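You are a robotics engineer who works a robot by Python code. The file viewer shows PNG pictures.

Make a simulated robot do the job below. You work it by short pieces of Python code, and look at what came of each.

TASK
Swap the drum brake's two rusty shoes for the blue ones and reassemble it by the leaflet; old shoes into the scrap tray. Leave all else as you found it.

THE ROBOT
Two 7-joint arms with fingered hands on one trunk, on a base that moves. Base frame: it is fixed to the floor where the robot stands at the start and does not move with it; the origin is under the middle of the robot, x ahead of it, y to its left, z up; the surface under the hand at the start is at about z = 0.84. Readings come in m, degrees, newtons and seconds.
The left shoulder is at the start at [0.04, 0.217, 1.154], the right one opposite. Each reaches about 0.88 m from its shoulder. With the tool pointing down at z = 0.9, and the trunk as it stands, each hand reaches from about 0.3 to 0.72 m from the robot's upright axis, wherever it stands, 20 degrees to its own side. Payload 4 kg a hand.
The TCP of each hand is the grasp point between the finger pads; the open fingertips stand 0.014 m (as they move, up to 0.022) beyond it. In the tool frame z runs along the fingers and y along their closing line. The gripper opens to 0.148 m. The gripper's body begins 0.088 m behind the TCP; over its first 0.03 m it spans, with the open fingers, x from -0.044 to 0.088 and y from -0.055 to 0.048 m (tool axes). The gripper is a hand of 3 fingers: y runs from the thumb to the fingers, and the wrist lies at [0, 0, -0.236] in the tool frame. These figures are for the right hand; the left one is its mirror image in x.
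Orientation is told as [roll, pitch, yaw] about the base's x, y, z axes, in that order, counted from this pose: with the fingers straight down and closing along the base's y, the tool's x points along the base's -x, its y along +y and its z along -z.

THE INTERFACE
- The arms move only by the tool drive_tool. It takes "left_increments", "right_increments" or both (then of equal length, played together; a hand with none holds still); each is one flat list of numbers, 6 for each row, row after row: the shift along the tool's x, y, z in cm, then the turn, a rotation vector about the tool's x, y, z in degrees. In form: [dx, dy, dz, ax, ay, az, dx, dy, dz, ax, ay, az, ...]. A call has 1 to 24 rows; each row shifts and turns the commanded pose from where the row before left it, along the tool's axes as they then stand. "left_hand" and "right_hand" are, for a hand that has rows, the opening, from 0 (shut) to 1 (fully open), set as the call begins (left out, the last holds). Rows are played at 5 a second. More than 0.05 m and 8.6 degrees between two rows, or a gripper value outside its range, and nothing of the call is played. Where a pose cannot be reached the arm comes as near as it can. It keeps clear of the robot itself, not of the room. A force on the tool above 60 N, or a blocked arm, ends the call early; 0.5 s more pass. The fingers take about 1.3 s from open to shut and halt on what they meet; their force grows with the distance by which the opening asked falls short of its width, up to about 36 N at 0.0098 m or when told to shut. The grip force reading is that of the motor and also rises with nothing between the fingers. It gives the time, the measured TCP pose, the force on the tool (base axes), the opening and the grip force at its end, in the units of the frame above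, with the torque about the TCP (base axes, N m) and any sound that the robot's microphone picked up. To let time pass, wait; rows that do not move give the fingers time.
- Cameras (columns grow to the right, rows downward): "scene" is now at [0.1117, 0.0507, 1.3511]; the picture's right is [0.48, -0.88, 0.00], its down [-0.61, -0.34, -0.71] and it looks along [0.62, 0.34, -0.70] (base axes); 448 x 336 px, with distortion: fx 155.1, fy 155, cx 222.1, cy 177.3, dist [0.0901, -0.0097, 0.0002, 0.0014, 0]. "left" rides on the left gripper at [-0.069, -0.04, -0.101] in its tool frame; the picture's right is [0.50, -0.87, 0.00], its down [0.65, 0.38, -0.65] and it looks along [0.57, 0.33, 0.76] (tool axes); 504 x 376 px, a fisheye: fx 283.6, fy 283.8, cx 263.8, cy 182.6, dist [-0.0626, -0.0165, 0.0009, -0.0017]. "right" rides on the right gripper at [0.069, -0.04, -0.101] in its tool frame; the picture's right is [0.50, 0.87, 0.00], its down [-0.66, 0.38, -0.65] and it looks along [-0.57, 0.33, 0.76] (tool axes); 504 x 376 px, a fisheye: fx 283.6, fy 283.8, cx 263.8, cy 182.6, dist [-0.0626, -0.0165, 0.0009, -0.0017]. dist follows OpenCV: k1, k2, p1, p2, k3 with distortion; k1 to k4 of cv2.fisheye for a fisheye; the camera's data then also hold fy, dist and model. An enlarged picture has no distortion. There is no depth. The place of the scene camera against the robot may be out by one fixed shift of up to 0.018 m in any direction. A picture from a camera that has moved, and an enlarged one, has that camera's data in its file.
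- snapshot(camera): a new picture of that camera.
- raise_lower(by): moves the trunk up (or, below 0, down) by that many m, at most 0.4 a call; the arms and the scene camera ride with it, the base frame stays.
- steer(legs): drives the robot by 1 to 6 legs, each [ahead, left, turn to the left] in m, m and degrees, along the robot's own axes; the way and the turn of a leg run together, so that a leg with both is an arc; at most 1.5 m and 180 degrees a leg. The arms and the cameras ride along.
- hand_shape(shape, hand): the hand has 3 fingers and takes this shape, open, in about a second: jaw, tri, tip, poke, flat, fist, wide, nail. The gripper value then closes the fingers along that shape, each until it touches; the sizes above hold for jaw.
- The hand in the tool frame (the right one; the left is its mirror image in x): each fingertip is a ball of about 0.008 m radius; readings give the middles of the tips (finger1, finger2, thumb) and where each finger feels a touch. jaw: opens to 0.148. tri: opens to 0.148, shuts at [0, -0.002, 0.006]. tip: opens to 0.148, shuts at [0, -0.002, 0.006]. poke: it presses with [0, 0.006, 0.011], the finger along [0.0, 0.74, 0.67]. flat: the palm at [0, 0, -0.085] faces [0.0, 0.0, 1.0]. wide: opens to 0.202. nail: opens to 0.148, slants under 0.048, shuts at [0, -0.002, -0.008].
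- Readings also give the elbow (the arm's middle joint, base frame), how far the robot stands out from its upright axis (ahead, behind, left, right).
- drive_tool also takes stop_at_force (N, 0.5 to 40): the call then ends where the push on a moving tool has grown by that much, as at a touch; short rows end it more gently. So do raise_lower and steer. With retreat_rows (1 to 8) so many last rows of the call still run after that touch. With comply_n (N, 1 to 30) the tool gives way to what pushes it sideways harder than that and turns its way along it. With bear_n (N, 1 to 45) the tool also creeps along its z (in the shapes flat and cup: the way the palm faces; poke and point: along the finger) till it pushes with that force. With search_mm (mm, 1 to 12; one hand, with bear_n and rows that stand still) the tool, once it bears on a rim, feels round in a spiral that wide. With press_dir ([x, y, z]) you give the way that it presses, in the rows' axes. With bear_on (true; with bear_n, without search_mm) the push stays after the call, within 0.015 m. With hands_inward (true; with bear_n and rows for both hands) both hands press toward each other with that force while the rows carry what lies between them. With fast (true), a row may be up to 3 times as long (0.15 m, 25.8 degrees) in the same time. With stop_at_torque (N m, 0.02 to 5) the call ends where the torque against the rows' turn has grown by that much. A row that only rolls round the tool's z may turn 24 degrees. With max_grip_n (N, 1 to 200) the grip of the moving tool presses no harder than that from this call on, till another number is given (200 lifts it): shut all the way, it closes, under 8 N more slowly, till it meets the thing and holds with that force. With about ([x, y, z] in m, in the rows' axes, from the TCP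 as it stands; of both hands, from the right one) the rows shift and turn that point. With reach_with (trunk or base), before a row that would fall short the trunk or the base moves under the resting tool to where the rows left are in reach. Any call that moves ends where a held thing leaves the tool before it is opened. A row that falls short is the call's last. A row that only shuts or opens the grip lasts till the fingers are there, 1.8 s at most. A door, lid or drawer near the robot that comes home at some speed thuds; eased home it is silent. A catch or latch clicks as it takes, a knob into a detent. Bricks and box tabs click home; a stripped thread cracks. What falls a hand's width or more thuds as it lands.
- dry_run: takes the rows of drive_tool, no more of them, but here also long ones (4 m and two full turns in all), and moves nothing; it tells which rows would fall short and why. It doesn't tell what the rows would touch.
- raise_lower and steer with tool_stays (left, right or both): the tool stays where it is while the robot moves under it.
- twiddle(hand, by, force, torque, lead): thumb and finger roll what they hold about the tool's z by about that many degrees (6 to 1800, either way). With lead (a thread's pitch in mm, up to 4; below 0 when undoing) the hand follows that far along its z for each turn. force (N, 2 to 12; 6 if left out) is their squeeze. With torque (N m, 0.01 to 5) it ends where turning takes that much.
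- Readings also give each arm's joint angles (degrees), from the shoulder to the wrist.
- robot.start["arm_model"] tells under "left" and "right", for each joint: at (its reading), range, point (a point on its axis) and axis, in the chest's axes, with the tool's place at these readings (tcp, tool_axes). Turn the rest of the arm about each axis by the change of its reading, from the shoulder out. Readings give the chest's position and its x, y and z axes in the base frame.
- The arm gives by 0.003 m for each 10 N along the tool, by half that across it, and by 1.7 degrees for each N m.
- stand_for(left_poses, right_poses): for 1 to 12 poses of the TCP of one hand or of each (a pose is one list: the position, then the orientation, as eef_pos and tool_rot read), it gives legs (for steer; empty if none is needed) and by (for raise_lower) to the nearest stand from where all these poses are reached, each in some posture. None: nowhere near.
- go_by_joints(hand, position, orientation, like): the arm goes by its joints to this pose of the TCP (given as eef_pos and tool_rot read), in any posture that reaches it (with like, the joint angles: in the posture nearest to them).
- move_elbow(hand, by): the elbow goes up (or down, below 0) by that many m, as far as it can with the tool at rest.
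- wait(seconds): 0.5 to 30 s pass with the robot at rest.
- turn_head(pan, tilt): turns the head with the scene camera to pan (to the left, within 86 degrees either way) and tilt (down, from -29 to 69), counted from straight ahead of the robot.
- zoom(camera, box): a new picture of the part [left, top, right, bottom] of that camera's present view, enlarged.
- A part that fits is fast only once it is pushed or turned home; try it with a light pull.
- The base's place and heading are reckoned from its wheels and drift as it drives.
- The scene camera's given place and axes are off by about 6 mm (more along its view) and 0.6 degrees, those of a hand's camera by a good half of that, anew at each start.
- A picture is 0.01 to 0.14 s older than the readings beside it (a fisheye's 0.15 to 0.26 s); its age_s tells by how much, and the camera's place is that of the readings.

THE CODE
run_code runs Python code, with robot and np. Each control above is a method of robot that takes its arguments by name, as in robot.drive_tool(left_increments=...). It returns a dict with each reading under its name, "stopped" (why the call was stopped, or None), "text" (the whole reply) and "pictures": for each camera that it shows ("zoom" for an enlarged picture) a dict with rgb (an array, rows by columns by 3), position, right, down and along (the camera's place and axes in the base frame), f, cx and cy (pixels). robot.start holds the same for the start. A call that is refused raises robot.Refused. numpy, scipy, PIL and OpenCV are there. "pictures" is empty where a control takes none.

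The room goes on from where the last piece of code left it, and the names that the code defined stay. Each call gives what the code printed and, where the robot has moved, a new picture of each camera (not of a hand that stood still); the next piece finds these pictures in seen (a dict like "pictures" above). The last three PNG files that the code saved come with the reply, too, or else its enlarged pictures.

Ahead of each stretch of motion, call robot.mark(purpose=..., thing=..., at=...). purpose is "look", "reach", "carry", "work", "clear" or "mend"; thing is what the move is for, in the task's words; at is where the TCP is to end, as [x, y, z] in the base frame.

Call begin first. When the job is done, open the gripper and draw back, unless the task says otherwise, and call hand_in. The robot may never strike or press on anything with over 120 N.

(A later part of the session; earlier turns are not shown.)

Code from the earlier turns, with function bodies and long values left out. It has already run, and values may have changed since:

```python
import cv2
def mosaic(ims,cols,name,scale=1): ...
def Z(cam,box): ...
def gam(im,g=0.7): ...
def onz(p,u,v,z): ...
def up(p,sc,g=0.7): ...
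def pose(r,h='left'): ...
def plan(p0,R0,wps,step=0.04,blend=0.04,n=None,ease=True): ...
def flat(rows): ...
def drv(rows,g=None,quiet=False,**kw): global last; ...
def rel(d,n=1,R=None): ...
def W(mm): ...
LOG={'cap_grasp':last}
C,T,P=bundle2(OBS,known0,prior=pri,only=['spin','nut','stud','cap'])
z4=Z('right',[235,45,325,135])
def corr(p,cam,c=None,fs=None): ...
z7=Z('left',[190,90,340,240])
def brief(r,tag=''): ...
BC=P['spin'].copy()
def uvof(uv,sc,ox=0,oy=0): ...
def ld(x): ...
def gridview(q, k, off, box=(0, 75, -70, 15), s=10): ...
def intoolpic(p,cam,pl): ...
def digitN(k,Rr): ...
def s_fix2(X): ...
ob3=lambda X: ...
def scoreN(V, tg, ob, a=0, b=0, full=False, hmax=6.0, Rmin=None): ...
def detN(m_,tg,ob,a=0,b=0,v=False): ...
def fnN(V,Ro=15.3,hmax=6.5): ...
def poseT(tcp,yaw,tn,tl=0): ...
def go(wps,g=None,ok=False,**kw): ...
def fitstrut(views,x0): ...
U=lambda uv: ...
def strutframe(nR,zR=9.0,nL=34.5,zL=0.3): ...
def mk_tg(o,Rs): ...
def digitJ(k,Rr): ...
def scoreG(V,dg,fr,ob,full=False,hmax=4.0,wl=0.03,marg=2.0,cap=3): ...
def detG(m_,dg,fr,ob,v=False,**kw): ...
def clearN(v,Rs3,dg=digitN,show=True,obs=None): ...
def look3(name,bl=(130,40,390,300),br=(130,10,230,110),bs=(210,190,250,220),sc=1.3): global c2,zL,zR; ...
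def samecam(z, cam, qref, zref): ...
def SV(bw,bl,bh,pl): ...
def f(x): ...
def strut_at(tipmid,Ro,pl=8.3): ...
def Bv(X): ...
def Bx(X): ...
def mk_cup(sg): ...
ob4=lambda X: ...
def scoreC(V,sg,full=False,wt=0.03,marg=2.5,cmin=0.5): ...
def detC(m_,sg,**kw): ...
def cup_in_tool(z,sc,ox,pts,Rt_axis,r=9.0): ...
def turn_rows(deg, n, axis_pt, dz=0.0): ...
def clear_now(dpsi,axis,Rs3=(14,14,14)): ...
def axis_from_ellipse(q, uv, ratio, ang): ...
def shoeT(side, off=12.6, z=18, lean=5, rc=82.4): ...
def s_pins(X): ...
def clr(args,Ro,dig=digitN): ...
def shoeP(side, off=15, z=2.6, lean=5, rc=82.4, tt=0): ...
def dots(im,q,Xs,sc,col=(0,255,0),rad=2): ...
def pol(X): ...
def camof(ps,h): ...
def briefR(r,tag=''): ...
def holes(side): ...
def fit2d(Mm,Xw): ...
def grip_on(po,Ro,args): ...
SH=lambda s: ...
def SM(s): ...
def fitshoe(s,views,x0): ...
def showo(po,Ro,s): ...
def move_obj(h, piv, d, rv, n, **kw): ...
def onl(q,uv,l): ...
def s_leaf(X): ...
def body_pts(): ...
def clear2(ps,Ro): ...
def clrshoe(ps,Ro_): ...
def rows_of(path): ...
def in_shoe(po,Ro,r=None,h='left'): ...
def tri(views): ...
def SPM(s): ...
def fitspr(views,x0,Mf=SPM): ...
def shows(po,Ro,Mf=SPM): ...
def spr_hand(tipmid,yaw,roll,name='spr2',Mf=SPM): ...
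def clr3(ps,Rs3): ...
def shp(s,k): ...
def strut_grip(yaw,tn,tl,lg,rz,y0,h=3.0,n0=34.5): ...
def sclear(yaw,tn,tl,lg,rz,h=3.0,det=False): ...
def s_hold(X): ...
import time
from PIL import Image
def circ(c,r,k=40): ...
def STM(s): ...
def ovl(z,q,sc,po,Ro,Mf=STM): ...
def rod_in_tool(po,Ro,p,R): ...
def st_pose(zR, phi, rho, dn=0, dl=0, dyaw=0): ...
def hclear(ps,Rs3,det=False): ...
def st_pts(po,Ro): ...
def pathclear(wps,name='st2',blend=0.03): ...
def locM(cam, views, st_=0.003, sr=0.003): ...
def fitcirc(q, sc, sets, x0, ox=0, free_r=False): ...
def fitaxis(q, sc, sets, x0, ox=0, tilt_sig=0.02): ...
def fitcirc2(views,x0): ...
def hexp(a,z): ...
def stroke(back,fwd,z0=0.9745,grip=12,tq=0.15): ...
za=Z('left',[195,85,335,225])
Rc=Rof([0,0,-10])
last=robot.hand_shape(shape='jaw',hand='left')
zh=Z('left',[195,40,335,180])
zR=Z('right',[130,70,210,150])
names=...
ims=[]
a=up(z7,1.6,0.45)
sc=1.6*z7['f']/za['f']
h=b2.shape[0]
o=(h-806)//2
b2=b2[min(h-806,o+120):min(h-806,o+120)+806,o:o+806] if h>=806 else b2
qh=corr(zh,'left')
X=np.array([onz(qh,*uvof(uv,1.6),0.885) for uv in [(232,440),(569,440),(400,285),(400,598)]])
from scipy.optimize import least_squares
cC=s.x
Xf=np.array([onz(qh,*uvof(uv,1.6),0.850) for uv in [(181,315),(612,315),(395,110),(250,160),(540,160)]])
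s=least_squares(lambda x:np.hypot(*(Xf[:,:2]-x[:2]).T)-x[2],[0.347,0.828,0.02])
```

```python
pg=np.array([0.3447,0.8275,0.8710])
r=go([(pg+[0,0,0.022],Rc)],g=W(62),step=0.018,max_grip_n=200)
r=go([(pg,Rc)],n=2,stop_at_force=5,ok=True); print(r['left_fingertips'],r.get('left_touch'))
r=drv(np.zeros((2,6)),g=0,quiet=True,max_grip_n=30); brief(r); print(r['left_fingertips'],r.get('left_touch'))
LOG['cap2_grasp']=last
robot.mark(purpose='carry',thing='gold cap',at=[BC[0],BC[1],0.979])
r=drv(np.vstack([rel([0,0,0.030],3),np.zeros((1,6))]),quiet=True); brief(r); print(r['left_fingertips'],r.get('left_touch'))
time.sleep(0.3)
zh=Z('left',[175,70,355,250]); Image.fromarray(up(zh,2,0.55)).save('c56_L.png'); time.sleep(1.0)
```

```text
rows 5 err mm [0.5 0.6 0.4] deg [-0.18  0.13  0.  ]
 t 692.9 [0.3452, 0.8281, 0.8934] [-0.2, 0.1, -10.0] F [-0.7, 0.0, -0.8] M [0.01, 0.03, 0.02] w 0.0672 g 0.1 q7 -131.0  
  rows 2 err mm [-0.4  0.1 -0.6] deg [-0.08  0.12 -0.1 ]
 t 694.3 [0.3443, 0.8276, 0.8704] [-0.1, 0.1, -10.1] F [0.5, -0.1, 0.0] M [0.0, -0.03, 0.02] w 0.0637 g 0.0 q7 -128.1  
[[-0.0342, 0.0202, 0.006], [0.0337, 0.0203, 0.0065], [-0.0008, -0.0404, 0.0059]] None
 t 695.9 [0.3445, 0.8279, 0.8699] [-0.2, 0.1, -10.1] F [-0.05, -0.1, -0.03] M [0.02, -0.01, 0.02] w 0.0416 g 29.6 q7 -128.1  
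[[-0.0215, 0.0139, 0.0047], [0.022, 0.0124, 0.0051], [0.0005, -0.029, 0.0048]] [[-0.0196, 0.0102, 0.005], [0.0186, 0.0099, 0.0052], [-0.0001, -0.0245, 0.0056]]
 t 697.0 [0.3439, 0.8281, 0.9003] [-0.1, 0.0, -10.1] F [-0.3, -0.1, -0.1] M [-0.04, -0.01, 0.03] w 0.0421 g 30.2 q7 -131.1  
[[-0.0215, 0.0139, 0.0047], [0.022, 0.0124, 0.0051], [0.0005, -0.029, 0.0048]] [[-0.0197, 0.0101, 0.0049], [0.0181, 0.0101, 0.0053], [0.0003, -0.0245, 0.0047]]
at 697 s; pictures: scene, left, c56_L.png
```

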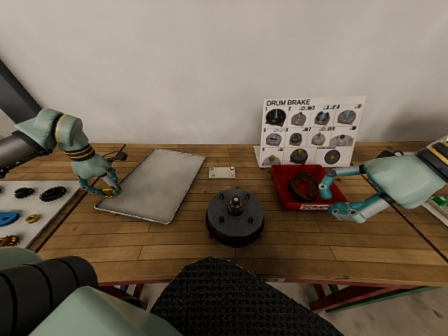

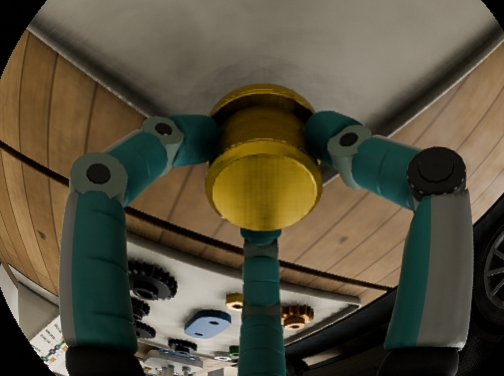

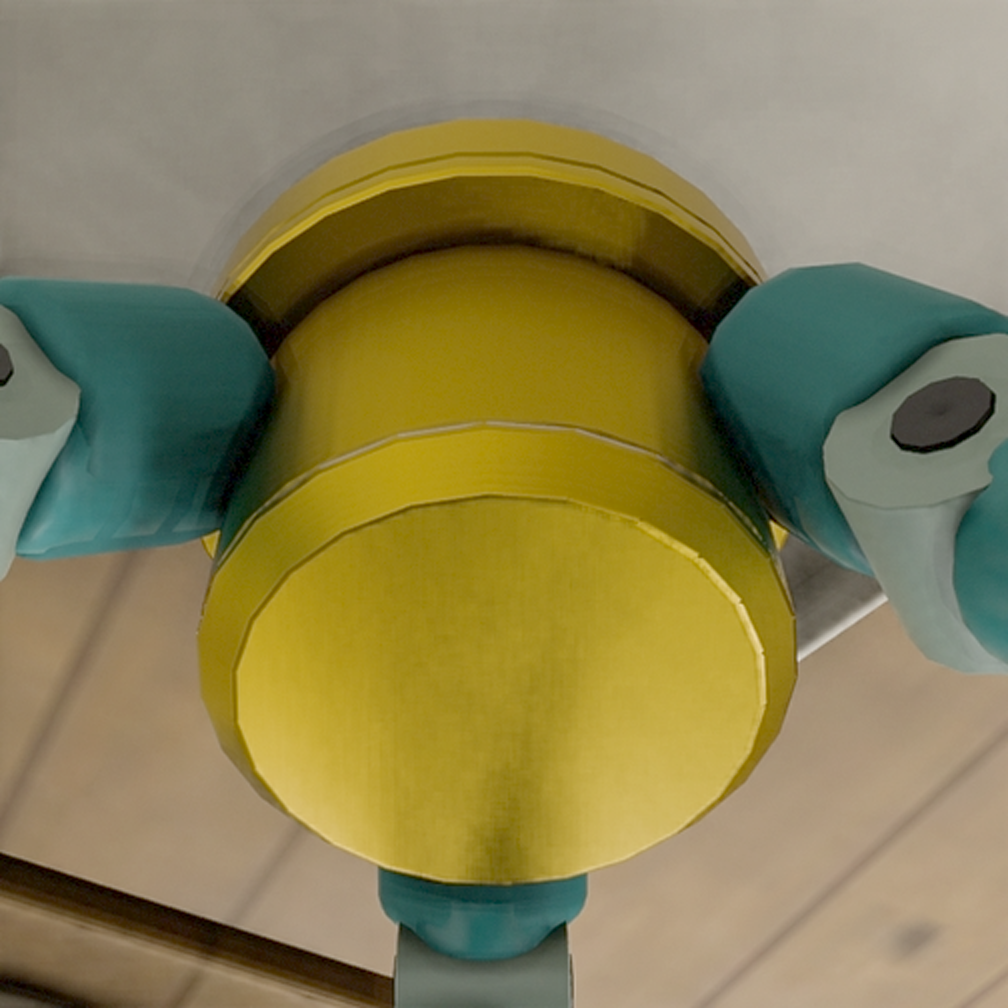

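```python
cT=np.array([-0.0006,-0.0018,0]); hov=np.array([BC[0],BC[1],1.019])-Rc@cT
wps=[(np.array([0.355,0.74,0.99]),Rc),(np.array([0.386,0.45,1.05]),Rc),(hov+[0,0,0.018],Rc),(hov,Rc)]
r=go(wps,step=0.042,blend=0.04,tail=2); print(r['left_fingertips'],r['left_joint angles'])
time.sleep(0.3)
zh=Z('left',[165,30,365,240]); zR=Z('right',[100,70,200,170]); zS=Z('scene',[210,170,260,220])
Image.fromarray(up(zh,2,0.55)).save('c57_L.png'); Image.fromarray(up(zR,2,0.5)).save('c57_R.png'); Image.fromarray(up(zS,2.5,0.5)).save('c57_S.png'); time.sleep(1.0)
```

```text
rows 17 err mm [ 1.6 -1.7 -2.2] deg [-0.1   0.02 -0.1 ]
 t 701.3 [0.3923, 0.3568, 1.0168] [-0.1, 0.0, -10.1] F [0.17, -0.12, -0.67] M [0.0, -0.02, 0.0] w 0.0421 g 30.3 q7 -41.2  
[[-0.0232, 0.013, 0.0049], [0.0209, 0.0127, 0.0054], [0.0005, -0.029, 0.0048]] [108.7, 38.4, -93.1, 124.2, -107.8, 108.0, -41.2]
at 701 s; pictures: scene, left, c57_L.png, c57_R.png, c57_S.png
```

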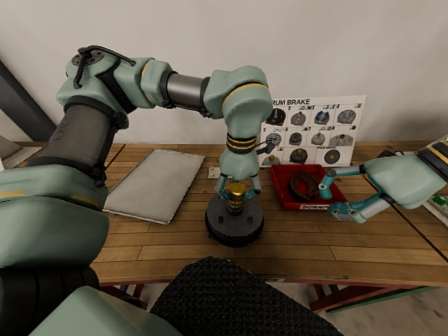

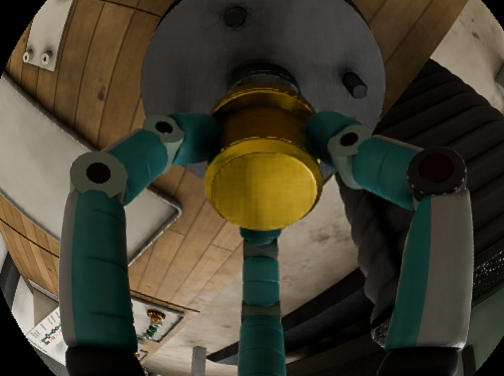

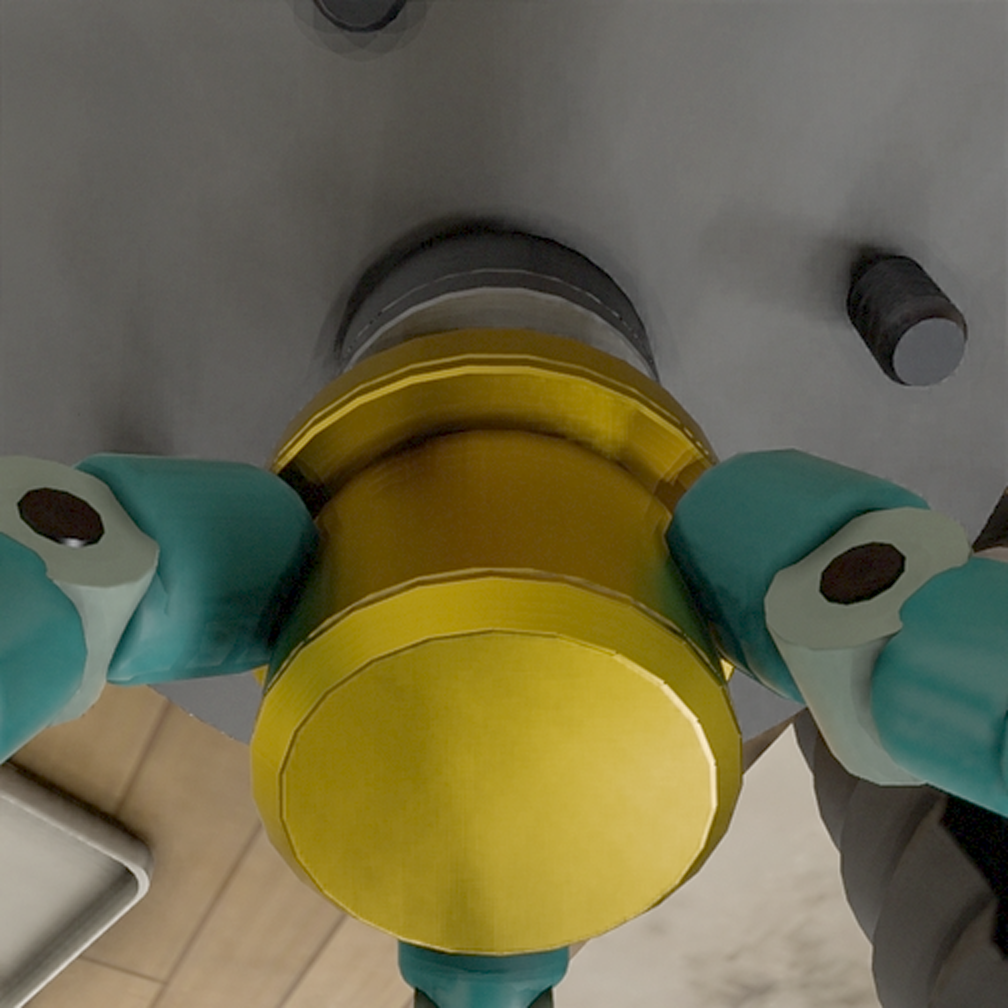

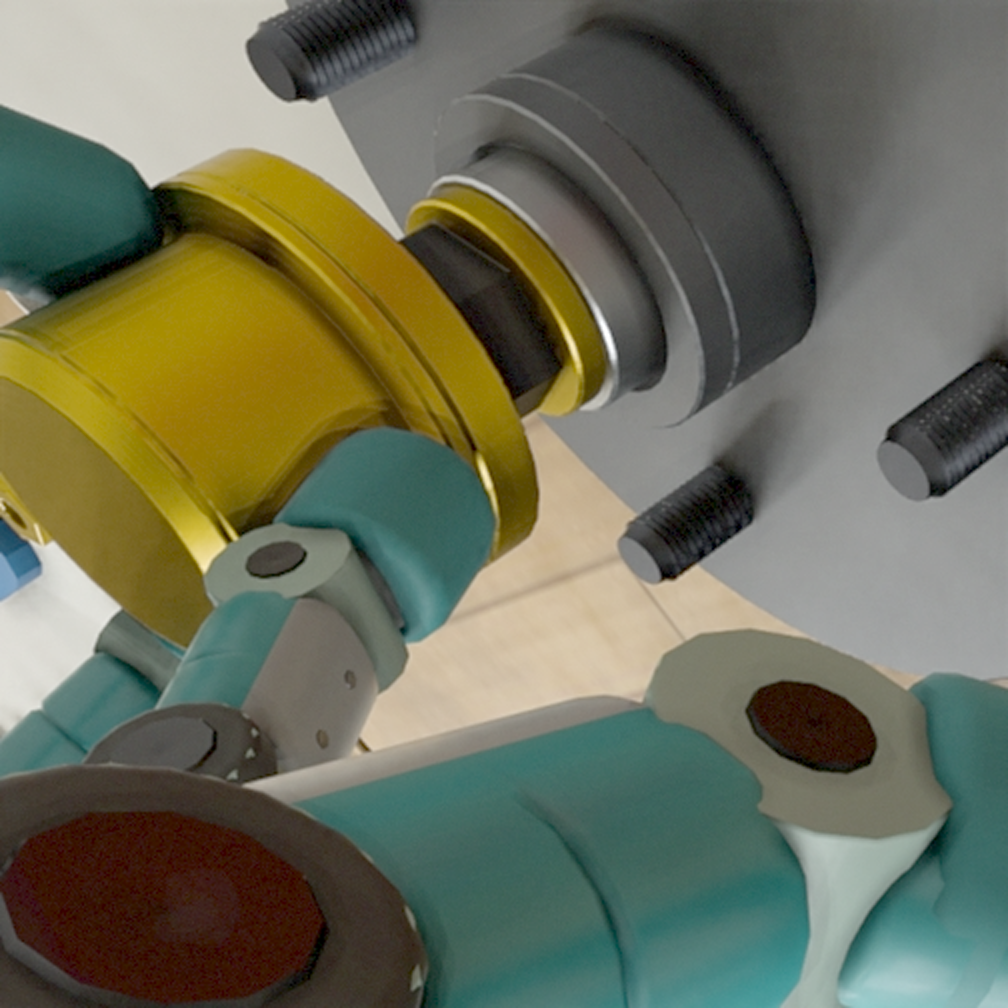

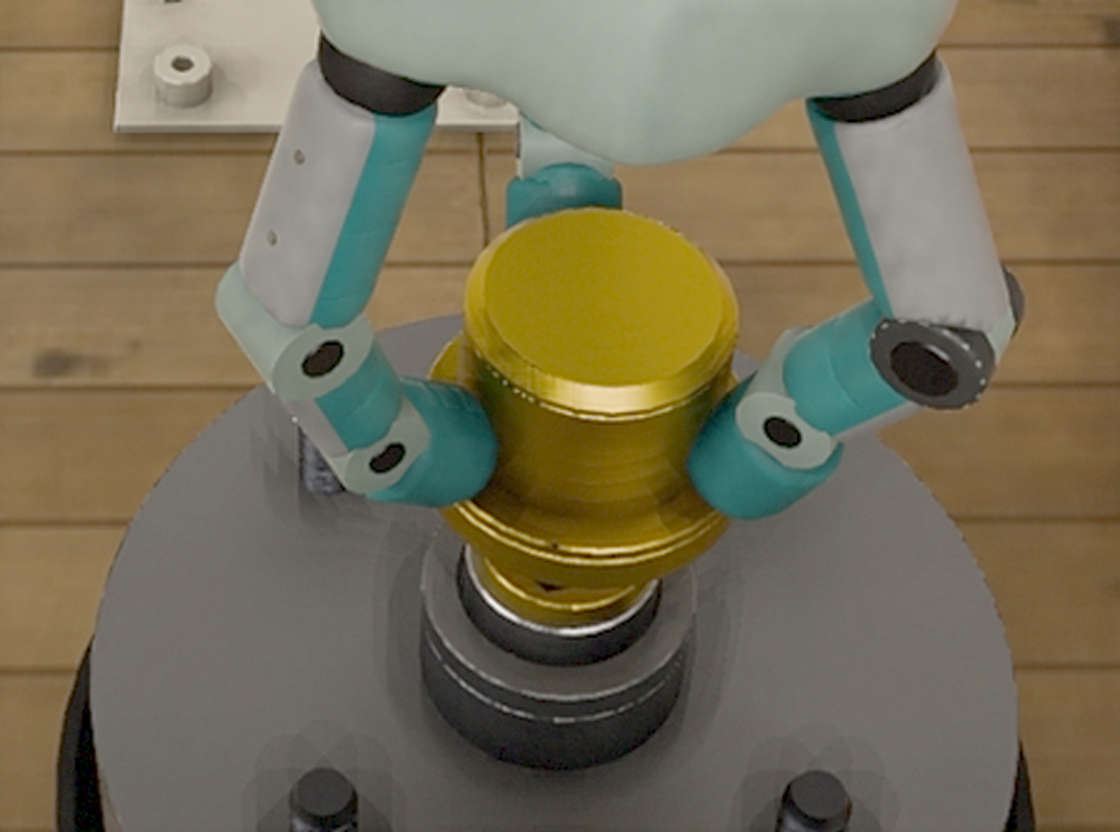

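```python
SB=[tuple(Bx(P['stud%d'%k])) for k in range(4)]
(qh,)=locM('left',[(zh,2,0,0.7,[(SB[1],(928,352))],[((0,0,55.8,25),[(495,287),(352,360),(652,368),(420,305),(575,303)])])],st_=0.002)
(qS,)=locM('scene',[(zS,2.5,0,0.7,[(SB[0],(323,796)),(SB[1],(816,798))],[((0,0,56.3,24.6),[(423,590),(696,590),(560,696),(460,662),(660,662)])])],st_=0.005)
(qR,)=locM('right',[(zR,2,0,0.7,[(SB[2],(272,66)),(SB[0],(641,559)),(SB[1],(903,468))],[((0,0,56.1,24.8),[(490,96),(600,178),(690,305),(703,380)])])],st_=0.004)
p,R=pose(last)
x,rs=fitcirc2([(qh,2,0,1,[(19.5,0,[(281,790),(718,790),(500,631),(500,953)])]),(qS,2.5,0,1,[(19.5,0,[(484,298),(722,298),(603,209),(603,387)])])],p+[0,0,0.015]); print(x.round(4),rs,'top off spindle',((x[:2]-np.array(BC[:2]))*1000).round(1))
xb,rs=fitcirc2([(qh,2,0,1,[(29,0,[(495,328),(350,375),(640,372),(290,440),(700,437)])]),(qS,2.5,0,1,[(29,0,[(590,588),(470,545),(700,555)])]),(qR,2,0,0.7,[(29,0,[(250,149),(400,240),(500,380),(538,490)])])],p+[0,0,-0.028]); print(xb.round(4),rs,'bottom off spindle',((xb[:2]-np.array(BC[:2]))*1000).round(1))
```

```text
shift [ 0.9 -1.3 -0.7] rot [ 0.04  0.02 -0.05] res [ 0.1 -0.6 -0.2 -0.1 -0.2  0.  -0.1]
   shift [ 0.9 -0.5 -0.9] rot [-0.02 -0.03 -0.06] res [ 0.2 -0.3  0.7 -1.5  0.3 -1.1  1.3 -0.   0.8]
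   shift [ 1.7 -0.7 -2.2] rot [-0.12 -0.02 -0.14] res [-1.   2.  -0.5  0.7 -1.  -0.5  0.3  2.6 -0.2  0.5]
[0.3951 0.3543 1.0326 0.995 ] [-0.3  0.4  0.3 -0.   0.3 -0.4  0.1 -0.3 -0. ] top off spindle [ 4.2 -2.3]
[0.395  0.3544 0.9903 0.9496] [ 0.3 -0.1  0.3 -0.5  0.  -0.3  0.4 -0.4 -0.   0.4 -0.3 -0.1 -0.5] bottom off spindle [ 4.1 -2.2]
at 701 s; pictures: none, as the robot has not moved
```

```python
r=drv(np.vstack([rel([-0.0042,0.0023,-0.008]),rel([0,0,-0.021],3),np.zeros((2,6))]),quiet=True,stop_at_force=6); brief(r); print(r['left_fingertips'])
time.sleep(0.3)
zh=Z('left',[165,30,365,240]); zR=Z('right',[100,70,200,170]); zS=Z('scene',[210,170,260,220])
Image.fromarray(up(zh,2,0.55)).save('c58_L.png'); Image.fromarray(up(zR,2,0.5)).save('c58_R.png'); Image.fromarray(up(zS,2.5,0.5)).save('c58_S.png'); time.sleep(1.0)
```

```text
t 703.0 [0.3886, 0.3597, 0.9893] [-0.1, 0.1, -10.1] F [-0.15, 0.25, -0.16] M [0.01, 0.0, 0.02] w 0.0421 g 29.7 q7 -38.4  
[[-0.0232, 0.013, 0.0049], [0.0209, 0.0127, 0.0054], [0.0005, -0.029, 0.0048]]
at 703 s; pictures: scene, left, c58_L.png, c58_R.png, c58_S.png
```

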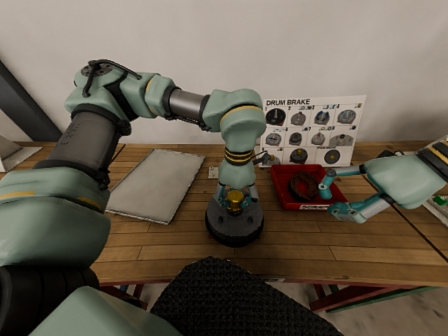

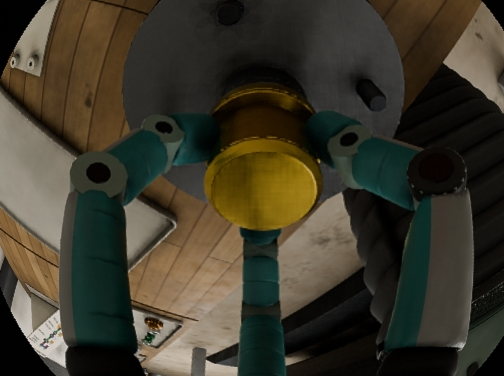

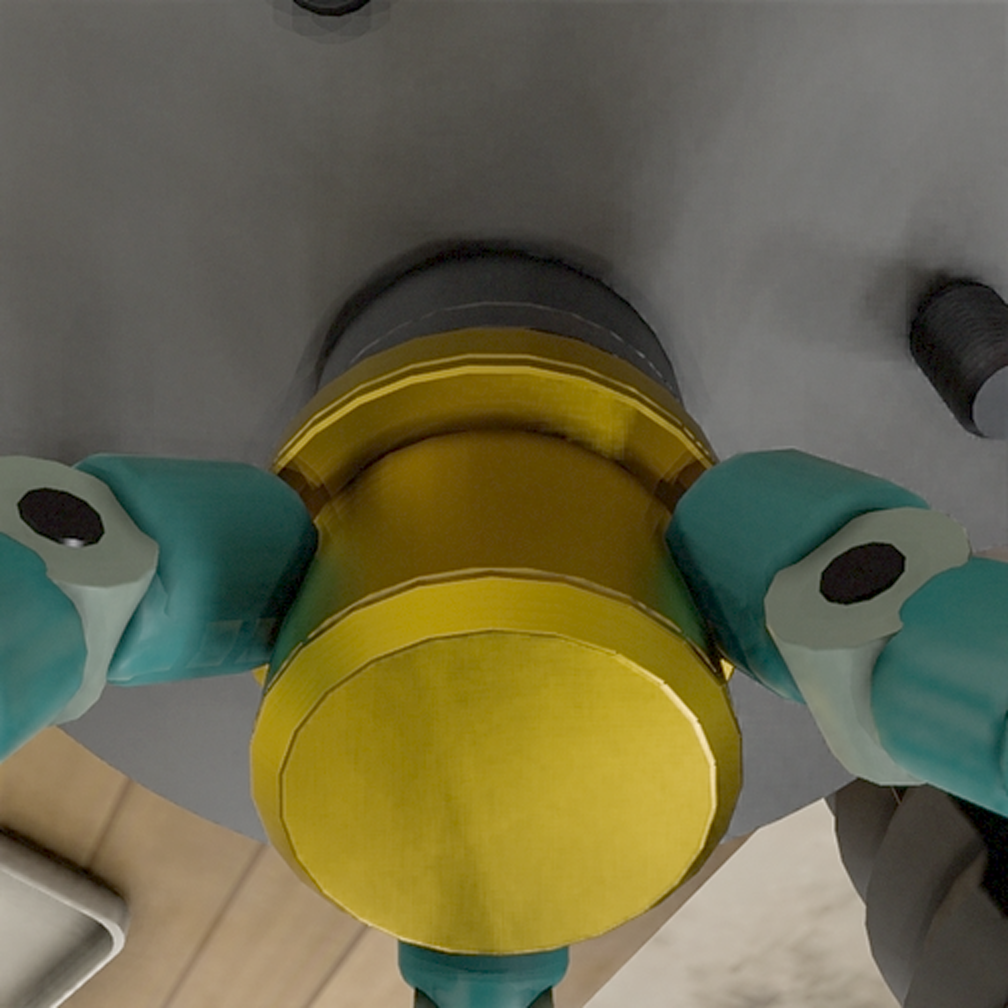

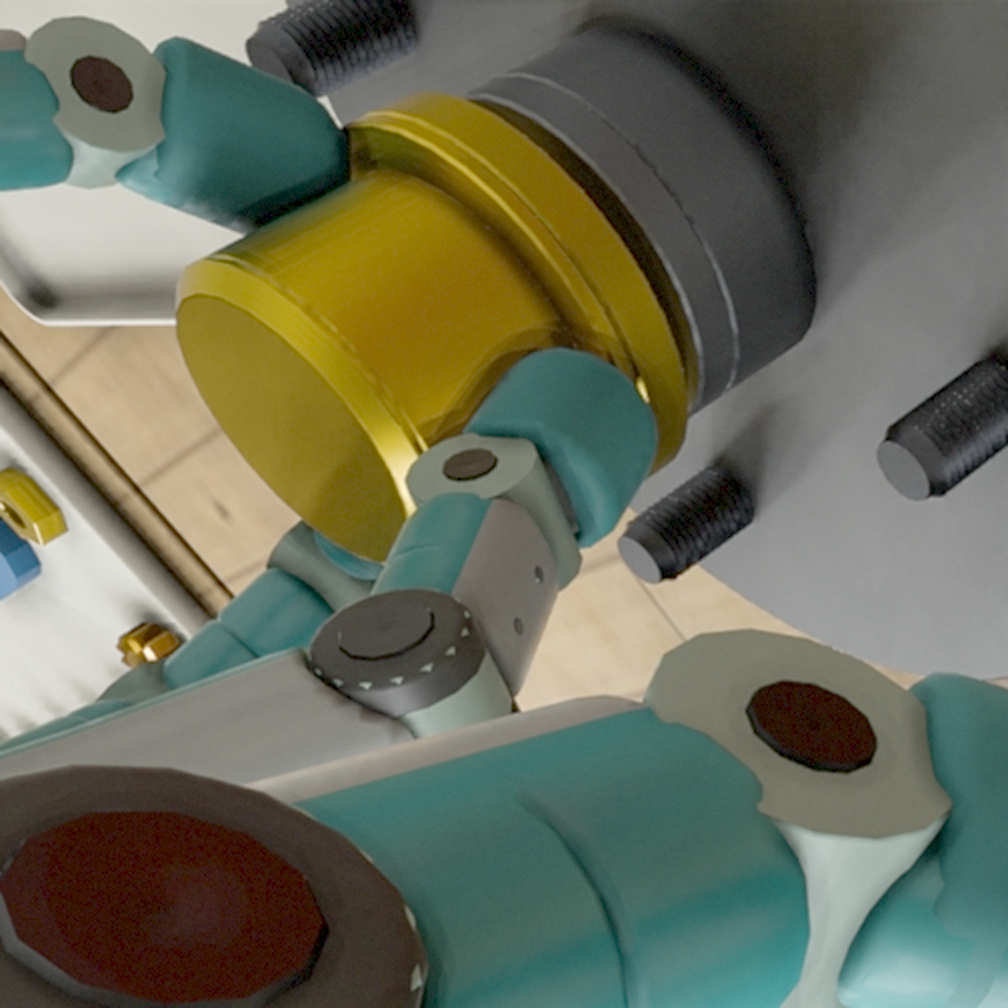

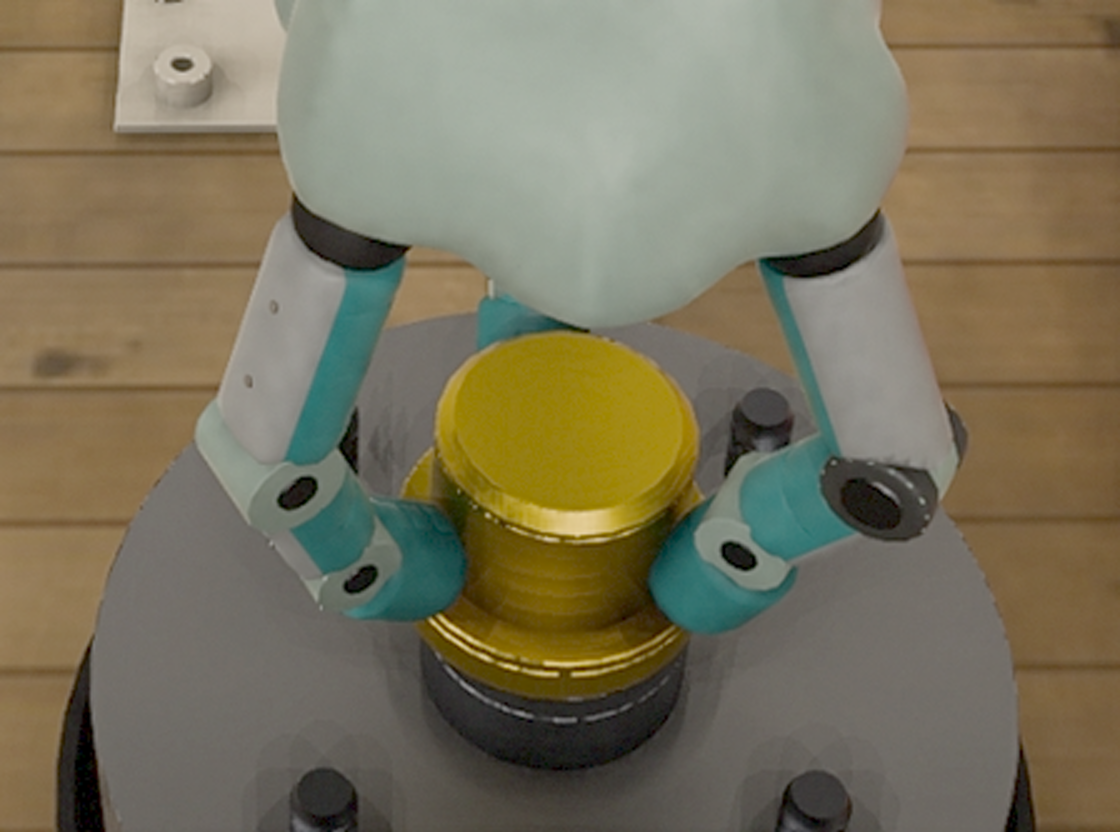

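```python
(qh,)=locM('left',[(zh,2,0,0.7,[],[((0,0,33.3,25),[(490,251),(325,372),(672,372),(385,283),(600,280)])])],st_=0.002)
(qS,)=locM('scene',[(zS,2.5,0,0.7,[(SB[0],(323,796)),(SB[1],(816,798)),(SB[3],(765,409))],[])],st_=0.005)
(qR,)=locM('right',[(zR,2,0,0.7,[(SB[2],(272,66)),(SB[0],(641,559)),(SB[1],(903,468))],[((0,0,56.1,24.8),[(490,96),(600,178),(690,305),(703,380)])])],st_=0.004)
p,R=pose(last)
x,rs=fitcirc2([(qh,2,0,0.3,[(19.5,0,[(281,790),(718,790),(500,631),(500,953)])]),(qS,2.5,0,1,[(19.5,0,[(454,422),(680,422),(567,332),(567,511)])]),(qR,2,0,1,[(19.5,0,[(180,330),(200,294),(300,352),(400,500),(370,560),(260,475)])])],p+[0,0,0.015]); print(x.round(4),rs,'top off spindle',((x[:2]-np.array(BC[:2]))*1000).round(1))
```

```text
shift [0.5 0.2 1.9] rot [-0.01 -0.01 -0.01] res [ 0.   1.4  0.6 -1.   0.1]
   shift [ 1.1 -0.6 -0.4] rot [-0.   -0.06 -0.09] res [ 0.2  0.5  0.8 -0.5 -1.1  0. ]
   shift [ 1.6 -0.8 -2.2] rot [-0.12 -0.02 -0.14] res [-1.   2.  -0.5  0.7 -1.  -0.4  0.3  2.6 -0.2  0.5]
[0.3909 0.3576 1.0047 0.9953] [-0.1  0.2 -0.3  0.5 -0.1 -0.4  0.5 -0.6 -0.9 -0.2  1.  -0.2  0.4  0.5 -0. ] top off spindle [0. 1.]
at 703 s; pictures: none, as the robot has not moved
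```

```python
robot.mark(purpose='work',thing='gold cap',at=[BC[0],BC[1],0.977])
r=drv(np.vstack([rel([0,-0.0008,-0.003]),rel([0,0,-0.016],8),np.zeros((2,6))]),quiet=True,stop_at_force=28,comply_n=4); brief(r); print(r['text'][:330]); print(r['left_fingertips'],r.get('left_touch'))
time.sleep(0.3)
zh=Z('left',[165,30,365,240]); zR=Z('right',[100,70,200,170]); zS=Z('scene',[210,170,260,220])
mosaic([up(zh,1.6,0.55),up(zR,1.6,0.5)],2,'c59.png'); Image.fromarray(up(zS,2.5,0.5)).save('c59_S.png'); time.sleep(1.0)
```

```text
t 705.4 [0.3899, 0.3589, 0.975] [-0.1, -0.3, -10.1] F [1.71, -0.4, 9.43] M [-0.06, -0.09, 0.0] w 0.0429 g 29.8 q7 -37.4  HEARD snap
t: 705.4
left_eef_pos: [0.3899, 0.3589, 0.975]
left_tool_rot: [-0.1, -0.3, -10.1]
left_ft_force: [1.4, -1.3, 4.8]
left_mean force: [1.71, -0.4, 9.43]
left_moment: [-0.06, -0.09, 0.0]
left_width: 0.0429
left_gripper_force: 29.8
left_shape: jaw
left_fingertips: [[-0.0225, 0.0137, 0.0051], [0.0209, 0.0127, 0.0054], [0.0005, -0.029,
[[-0.0225, 0.0137, 0.0051], [0.0209, 0.0127, 0.0054], [0.0005, -0.029, 0.0048]] [[-0.019, 0.012, 0.0057], [0.0175, 0.0107, 0.0057], [-0.0002, -0.0236, 0.0059]]
at 705 s; pictures: scene, left, c59.png, c59_S.png
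```

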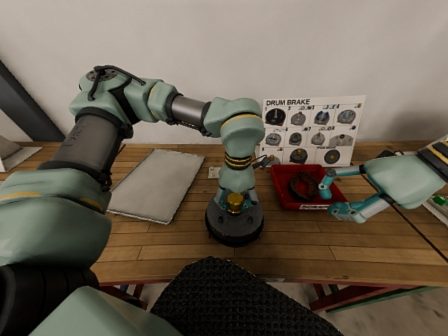

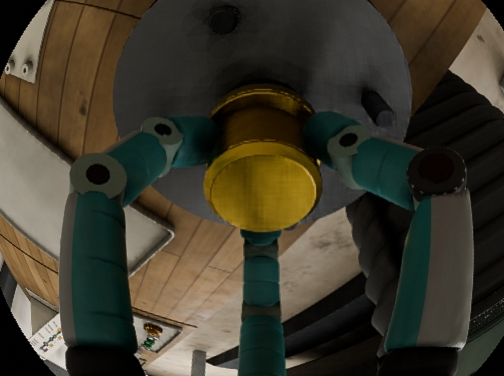

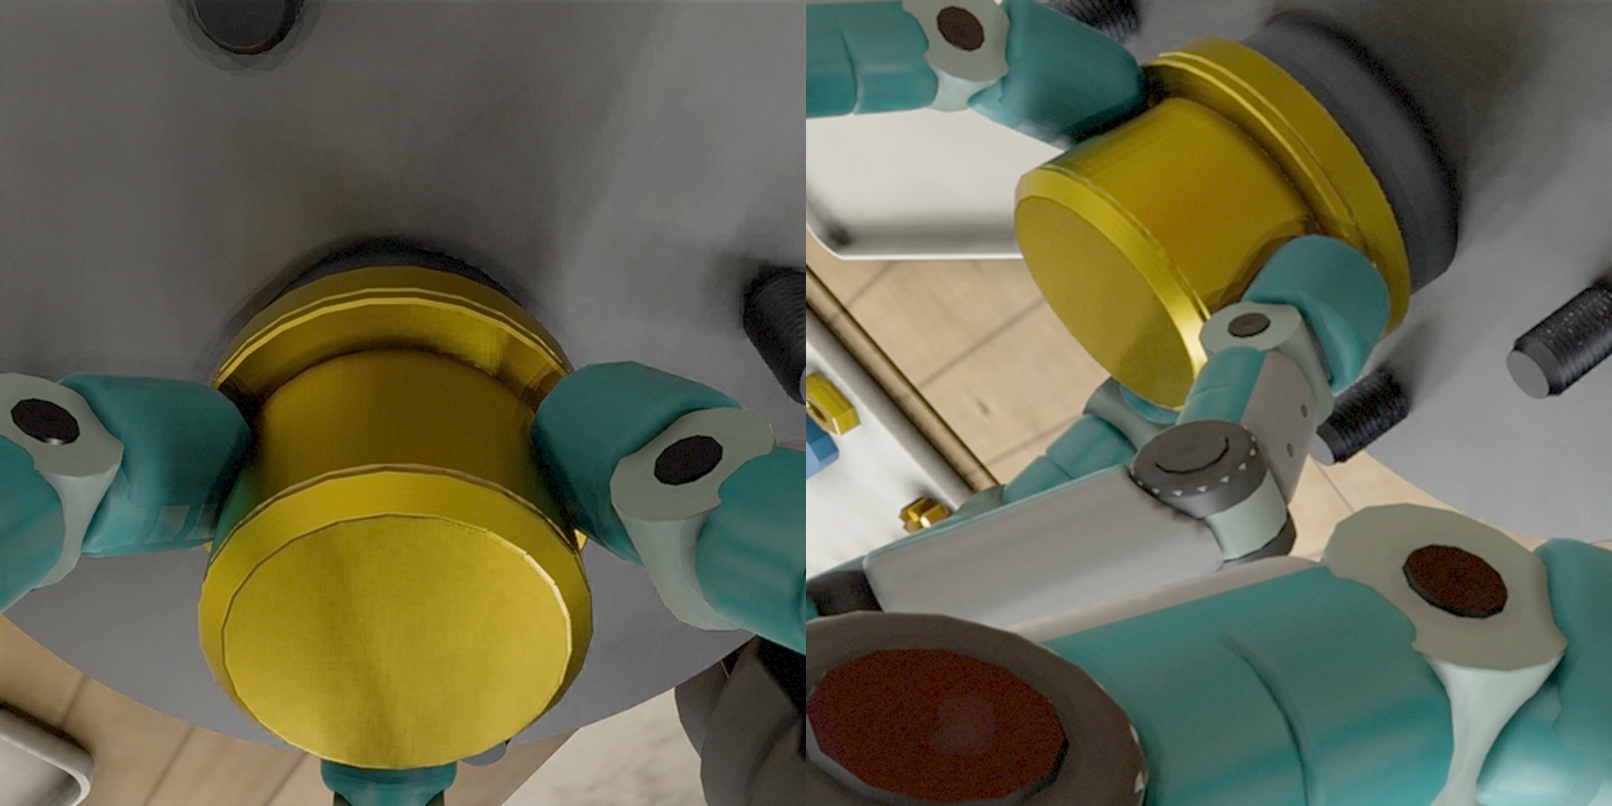

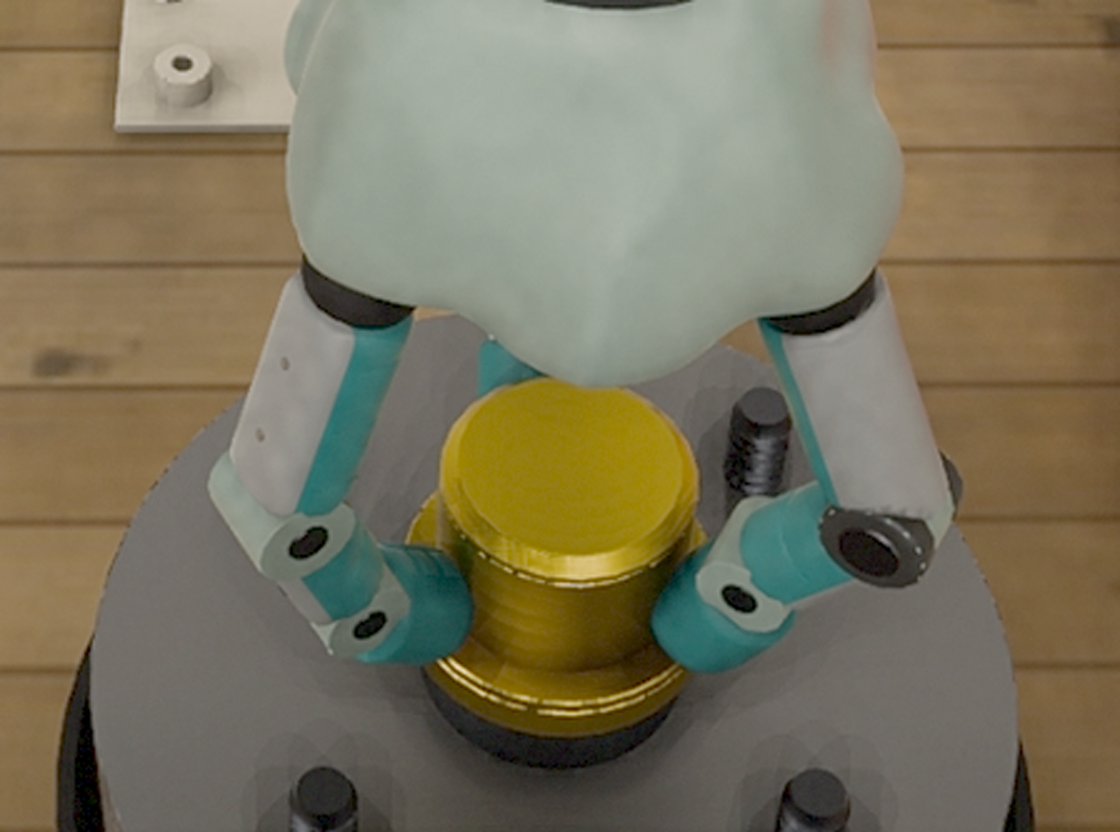

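```python
r=drv(np.vstack([rel([0,0,0.003],3),np.zeros((3,6))]),quiet=True,stop_at_force=11); brief(r)
time.sleep(0.3)
zR=Z('right',[100,70,200,170]); zS=Z('scene',[210,170,260,220])
(qS,)=locM('scene',[(zS,2.5,0,0.7,[(SB[0],(323,796)),(SB[1],(816,798)),(SB[3],(765,409))],[])],st_=0.005)
Image.fromarray(up(zR,1.6,0.5)).save('c60_R.png'); time.sleep(1.0)
```

```text
t 706.8 [0.3899, 0.3589, 0.9755] [-0.1, 0.0, -10.1] F [0.64, -1.72, -4.24] M [-0.06, -0.04, 0.0] w 0.0428 g 30.0 q7 -37.5  
   shift [ 0.8 -0.3 -0.3] rot [-0.   -0.06 -0.09] res [ 0.2  0.5  0.8 -0.5 -1.1 -0. ]
at 707 s; pictures: scene, c60_R.png
```

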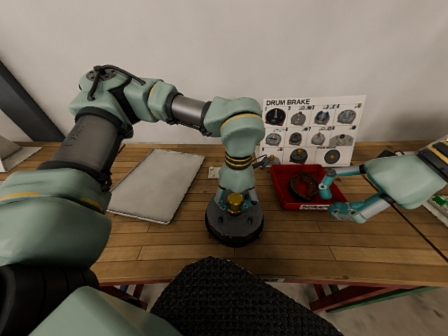

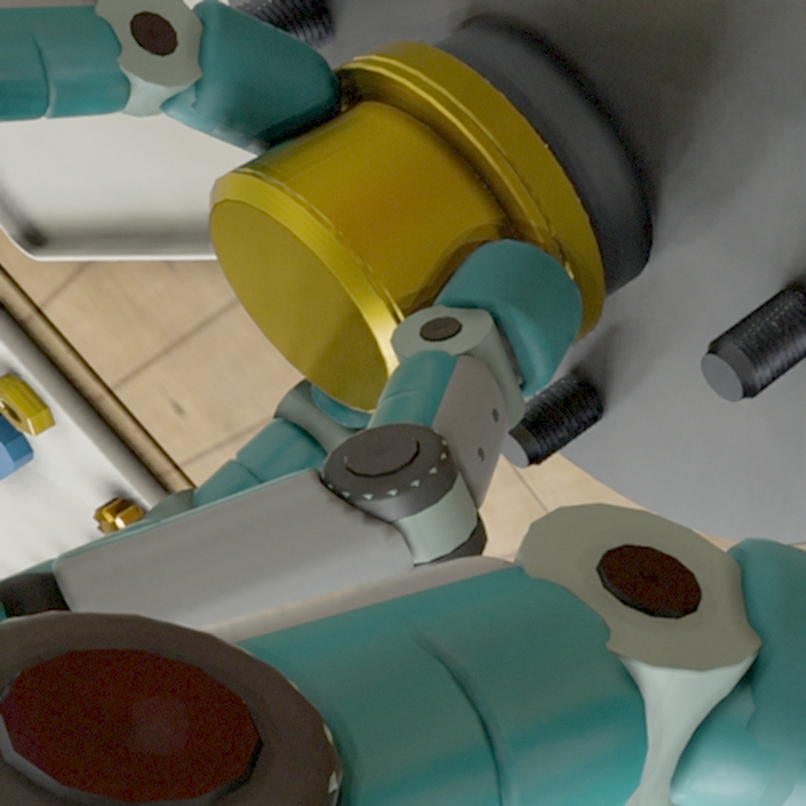

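```python
end=np.array([0.36,0.53,1.10])
robot.mark(purpose='clear',thing='gold cap',at=list(end))
r=drv(np.vstack([rel([0,0,-0.001]),np.zeros((1,6)),rel([0,0,0.012]),rel([0,0,0.022])]),g=W(70),quiet=True,max_grip_n=200); brief(r); print(r['left_fingertips'],r.get('left_touch'))
p,R=pose(last); wps=[(np.array([p[0],p[1]+0.005,1.06]),R),(end,R)]
rows=plan(p,R,wps,0.044,0.04); print(robot.dry_run(left_increments=flat(rows))['text'][:60])
last=robot.drive_tool(left_increments=flat(rows),right_increments=flat(np.zeros_like(rows)),left_hand=1.0,right_hand=1.0); brief(last); briefR(last)
time.sleep(0.5)
s=robot.snapshot(camera='scene')['pictures']['scene']
zR=Z('right',[110,0,280,160]); zS=Z('scene',[190,165,280,255]); zT=Z('scene',[255,140,365,220])
Image.fromarray(s['rgb']).resize((1344,1008),Image.LANCZOS).save('c61_scene.png')
mosaic([up(zR,1.6,0.55),up(zS,1.8,0.55)],2,'c61_b.png'); Image.fromarray(up(zT,2.5,0.6)).save('c61_T.png'); time.sleep(1.0)
```

```text
t 708.2 [0.3899, 0.3591, 1.0099] [0.0, 0.0, -10.1] F [0.5, -0.1, 0.1] M [0.0, -0.03, -0.01] w 0.072 g 0.2 q7 -40.2  
[[-0.0364, 0.0217, 0.0059], [0.0366, 0.0215, 0.0047], [-0.0008, -0.0437, 0.0045]] None
every row is in reach
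left fingertips at the last pose, as n
 t 710.9 [0.3591, 0.5308, 1.102] [0.0, 0.0, -10.1] F [0.2, -0.1, -0.7] M [0.03, 0.01, 0.05] w 0.1478 g 0.1 q7 -74.8  
 t 710.9 [0.404, 0.1458, 1.0501] [-23.8, -23.3, 146.6] F [0.4, -0.3, -0.3] M [0.03, 0.04, 0.03] w 0.1466 g 0.0 q [108.6, 40.6, -98.4, 108.4, -74.5, 76.1, -19.7]
at 711 s; pictures: scene, right, left, c61_scene.png, c61_b.png, c61_T.png
```

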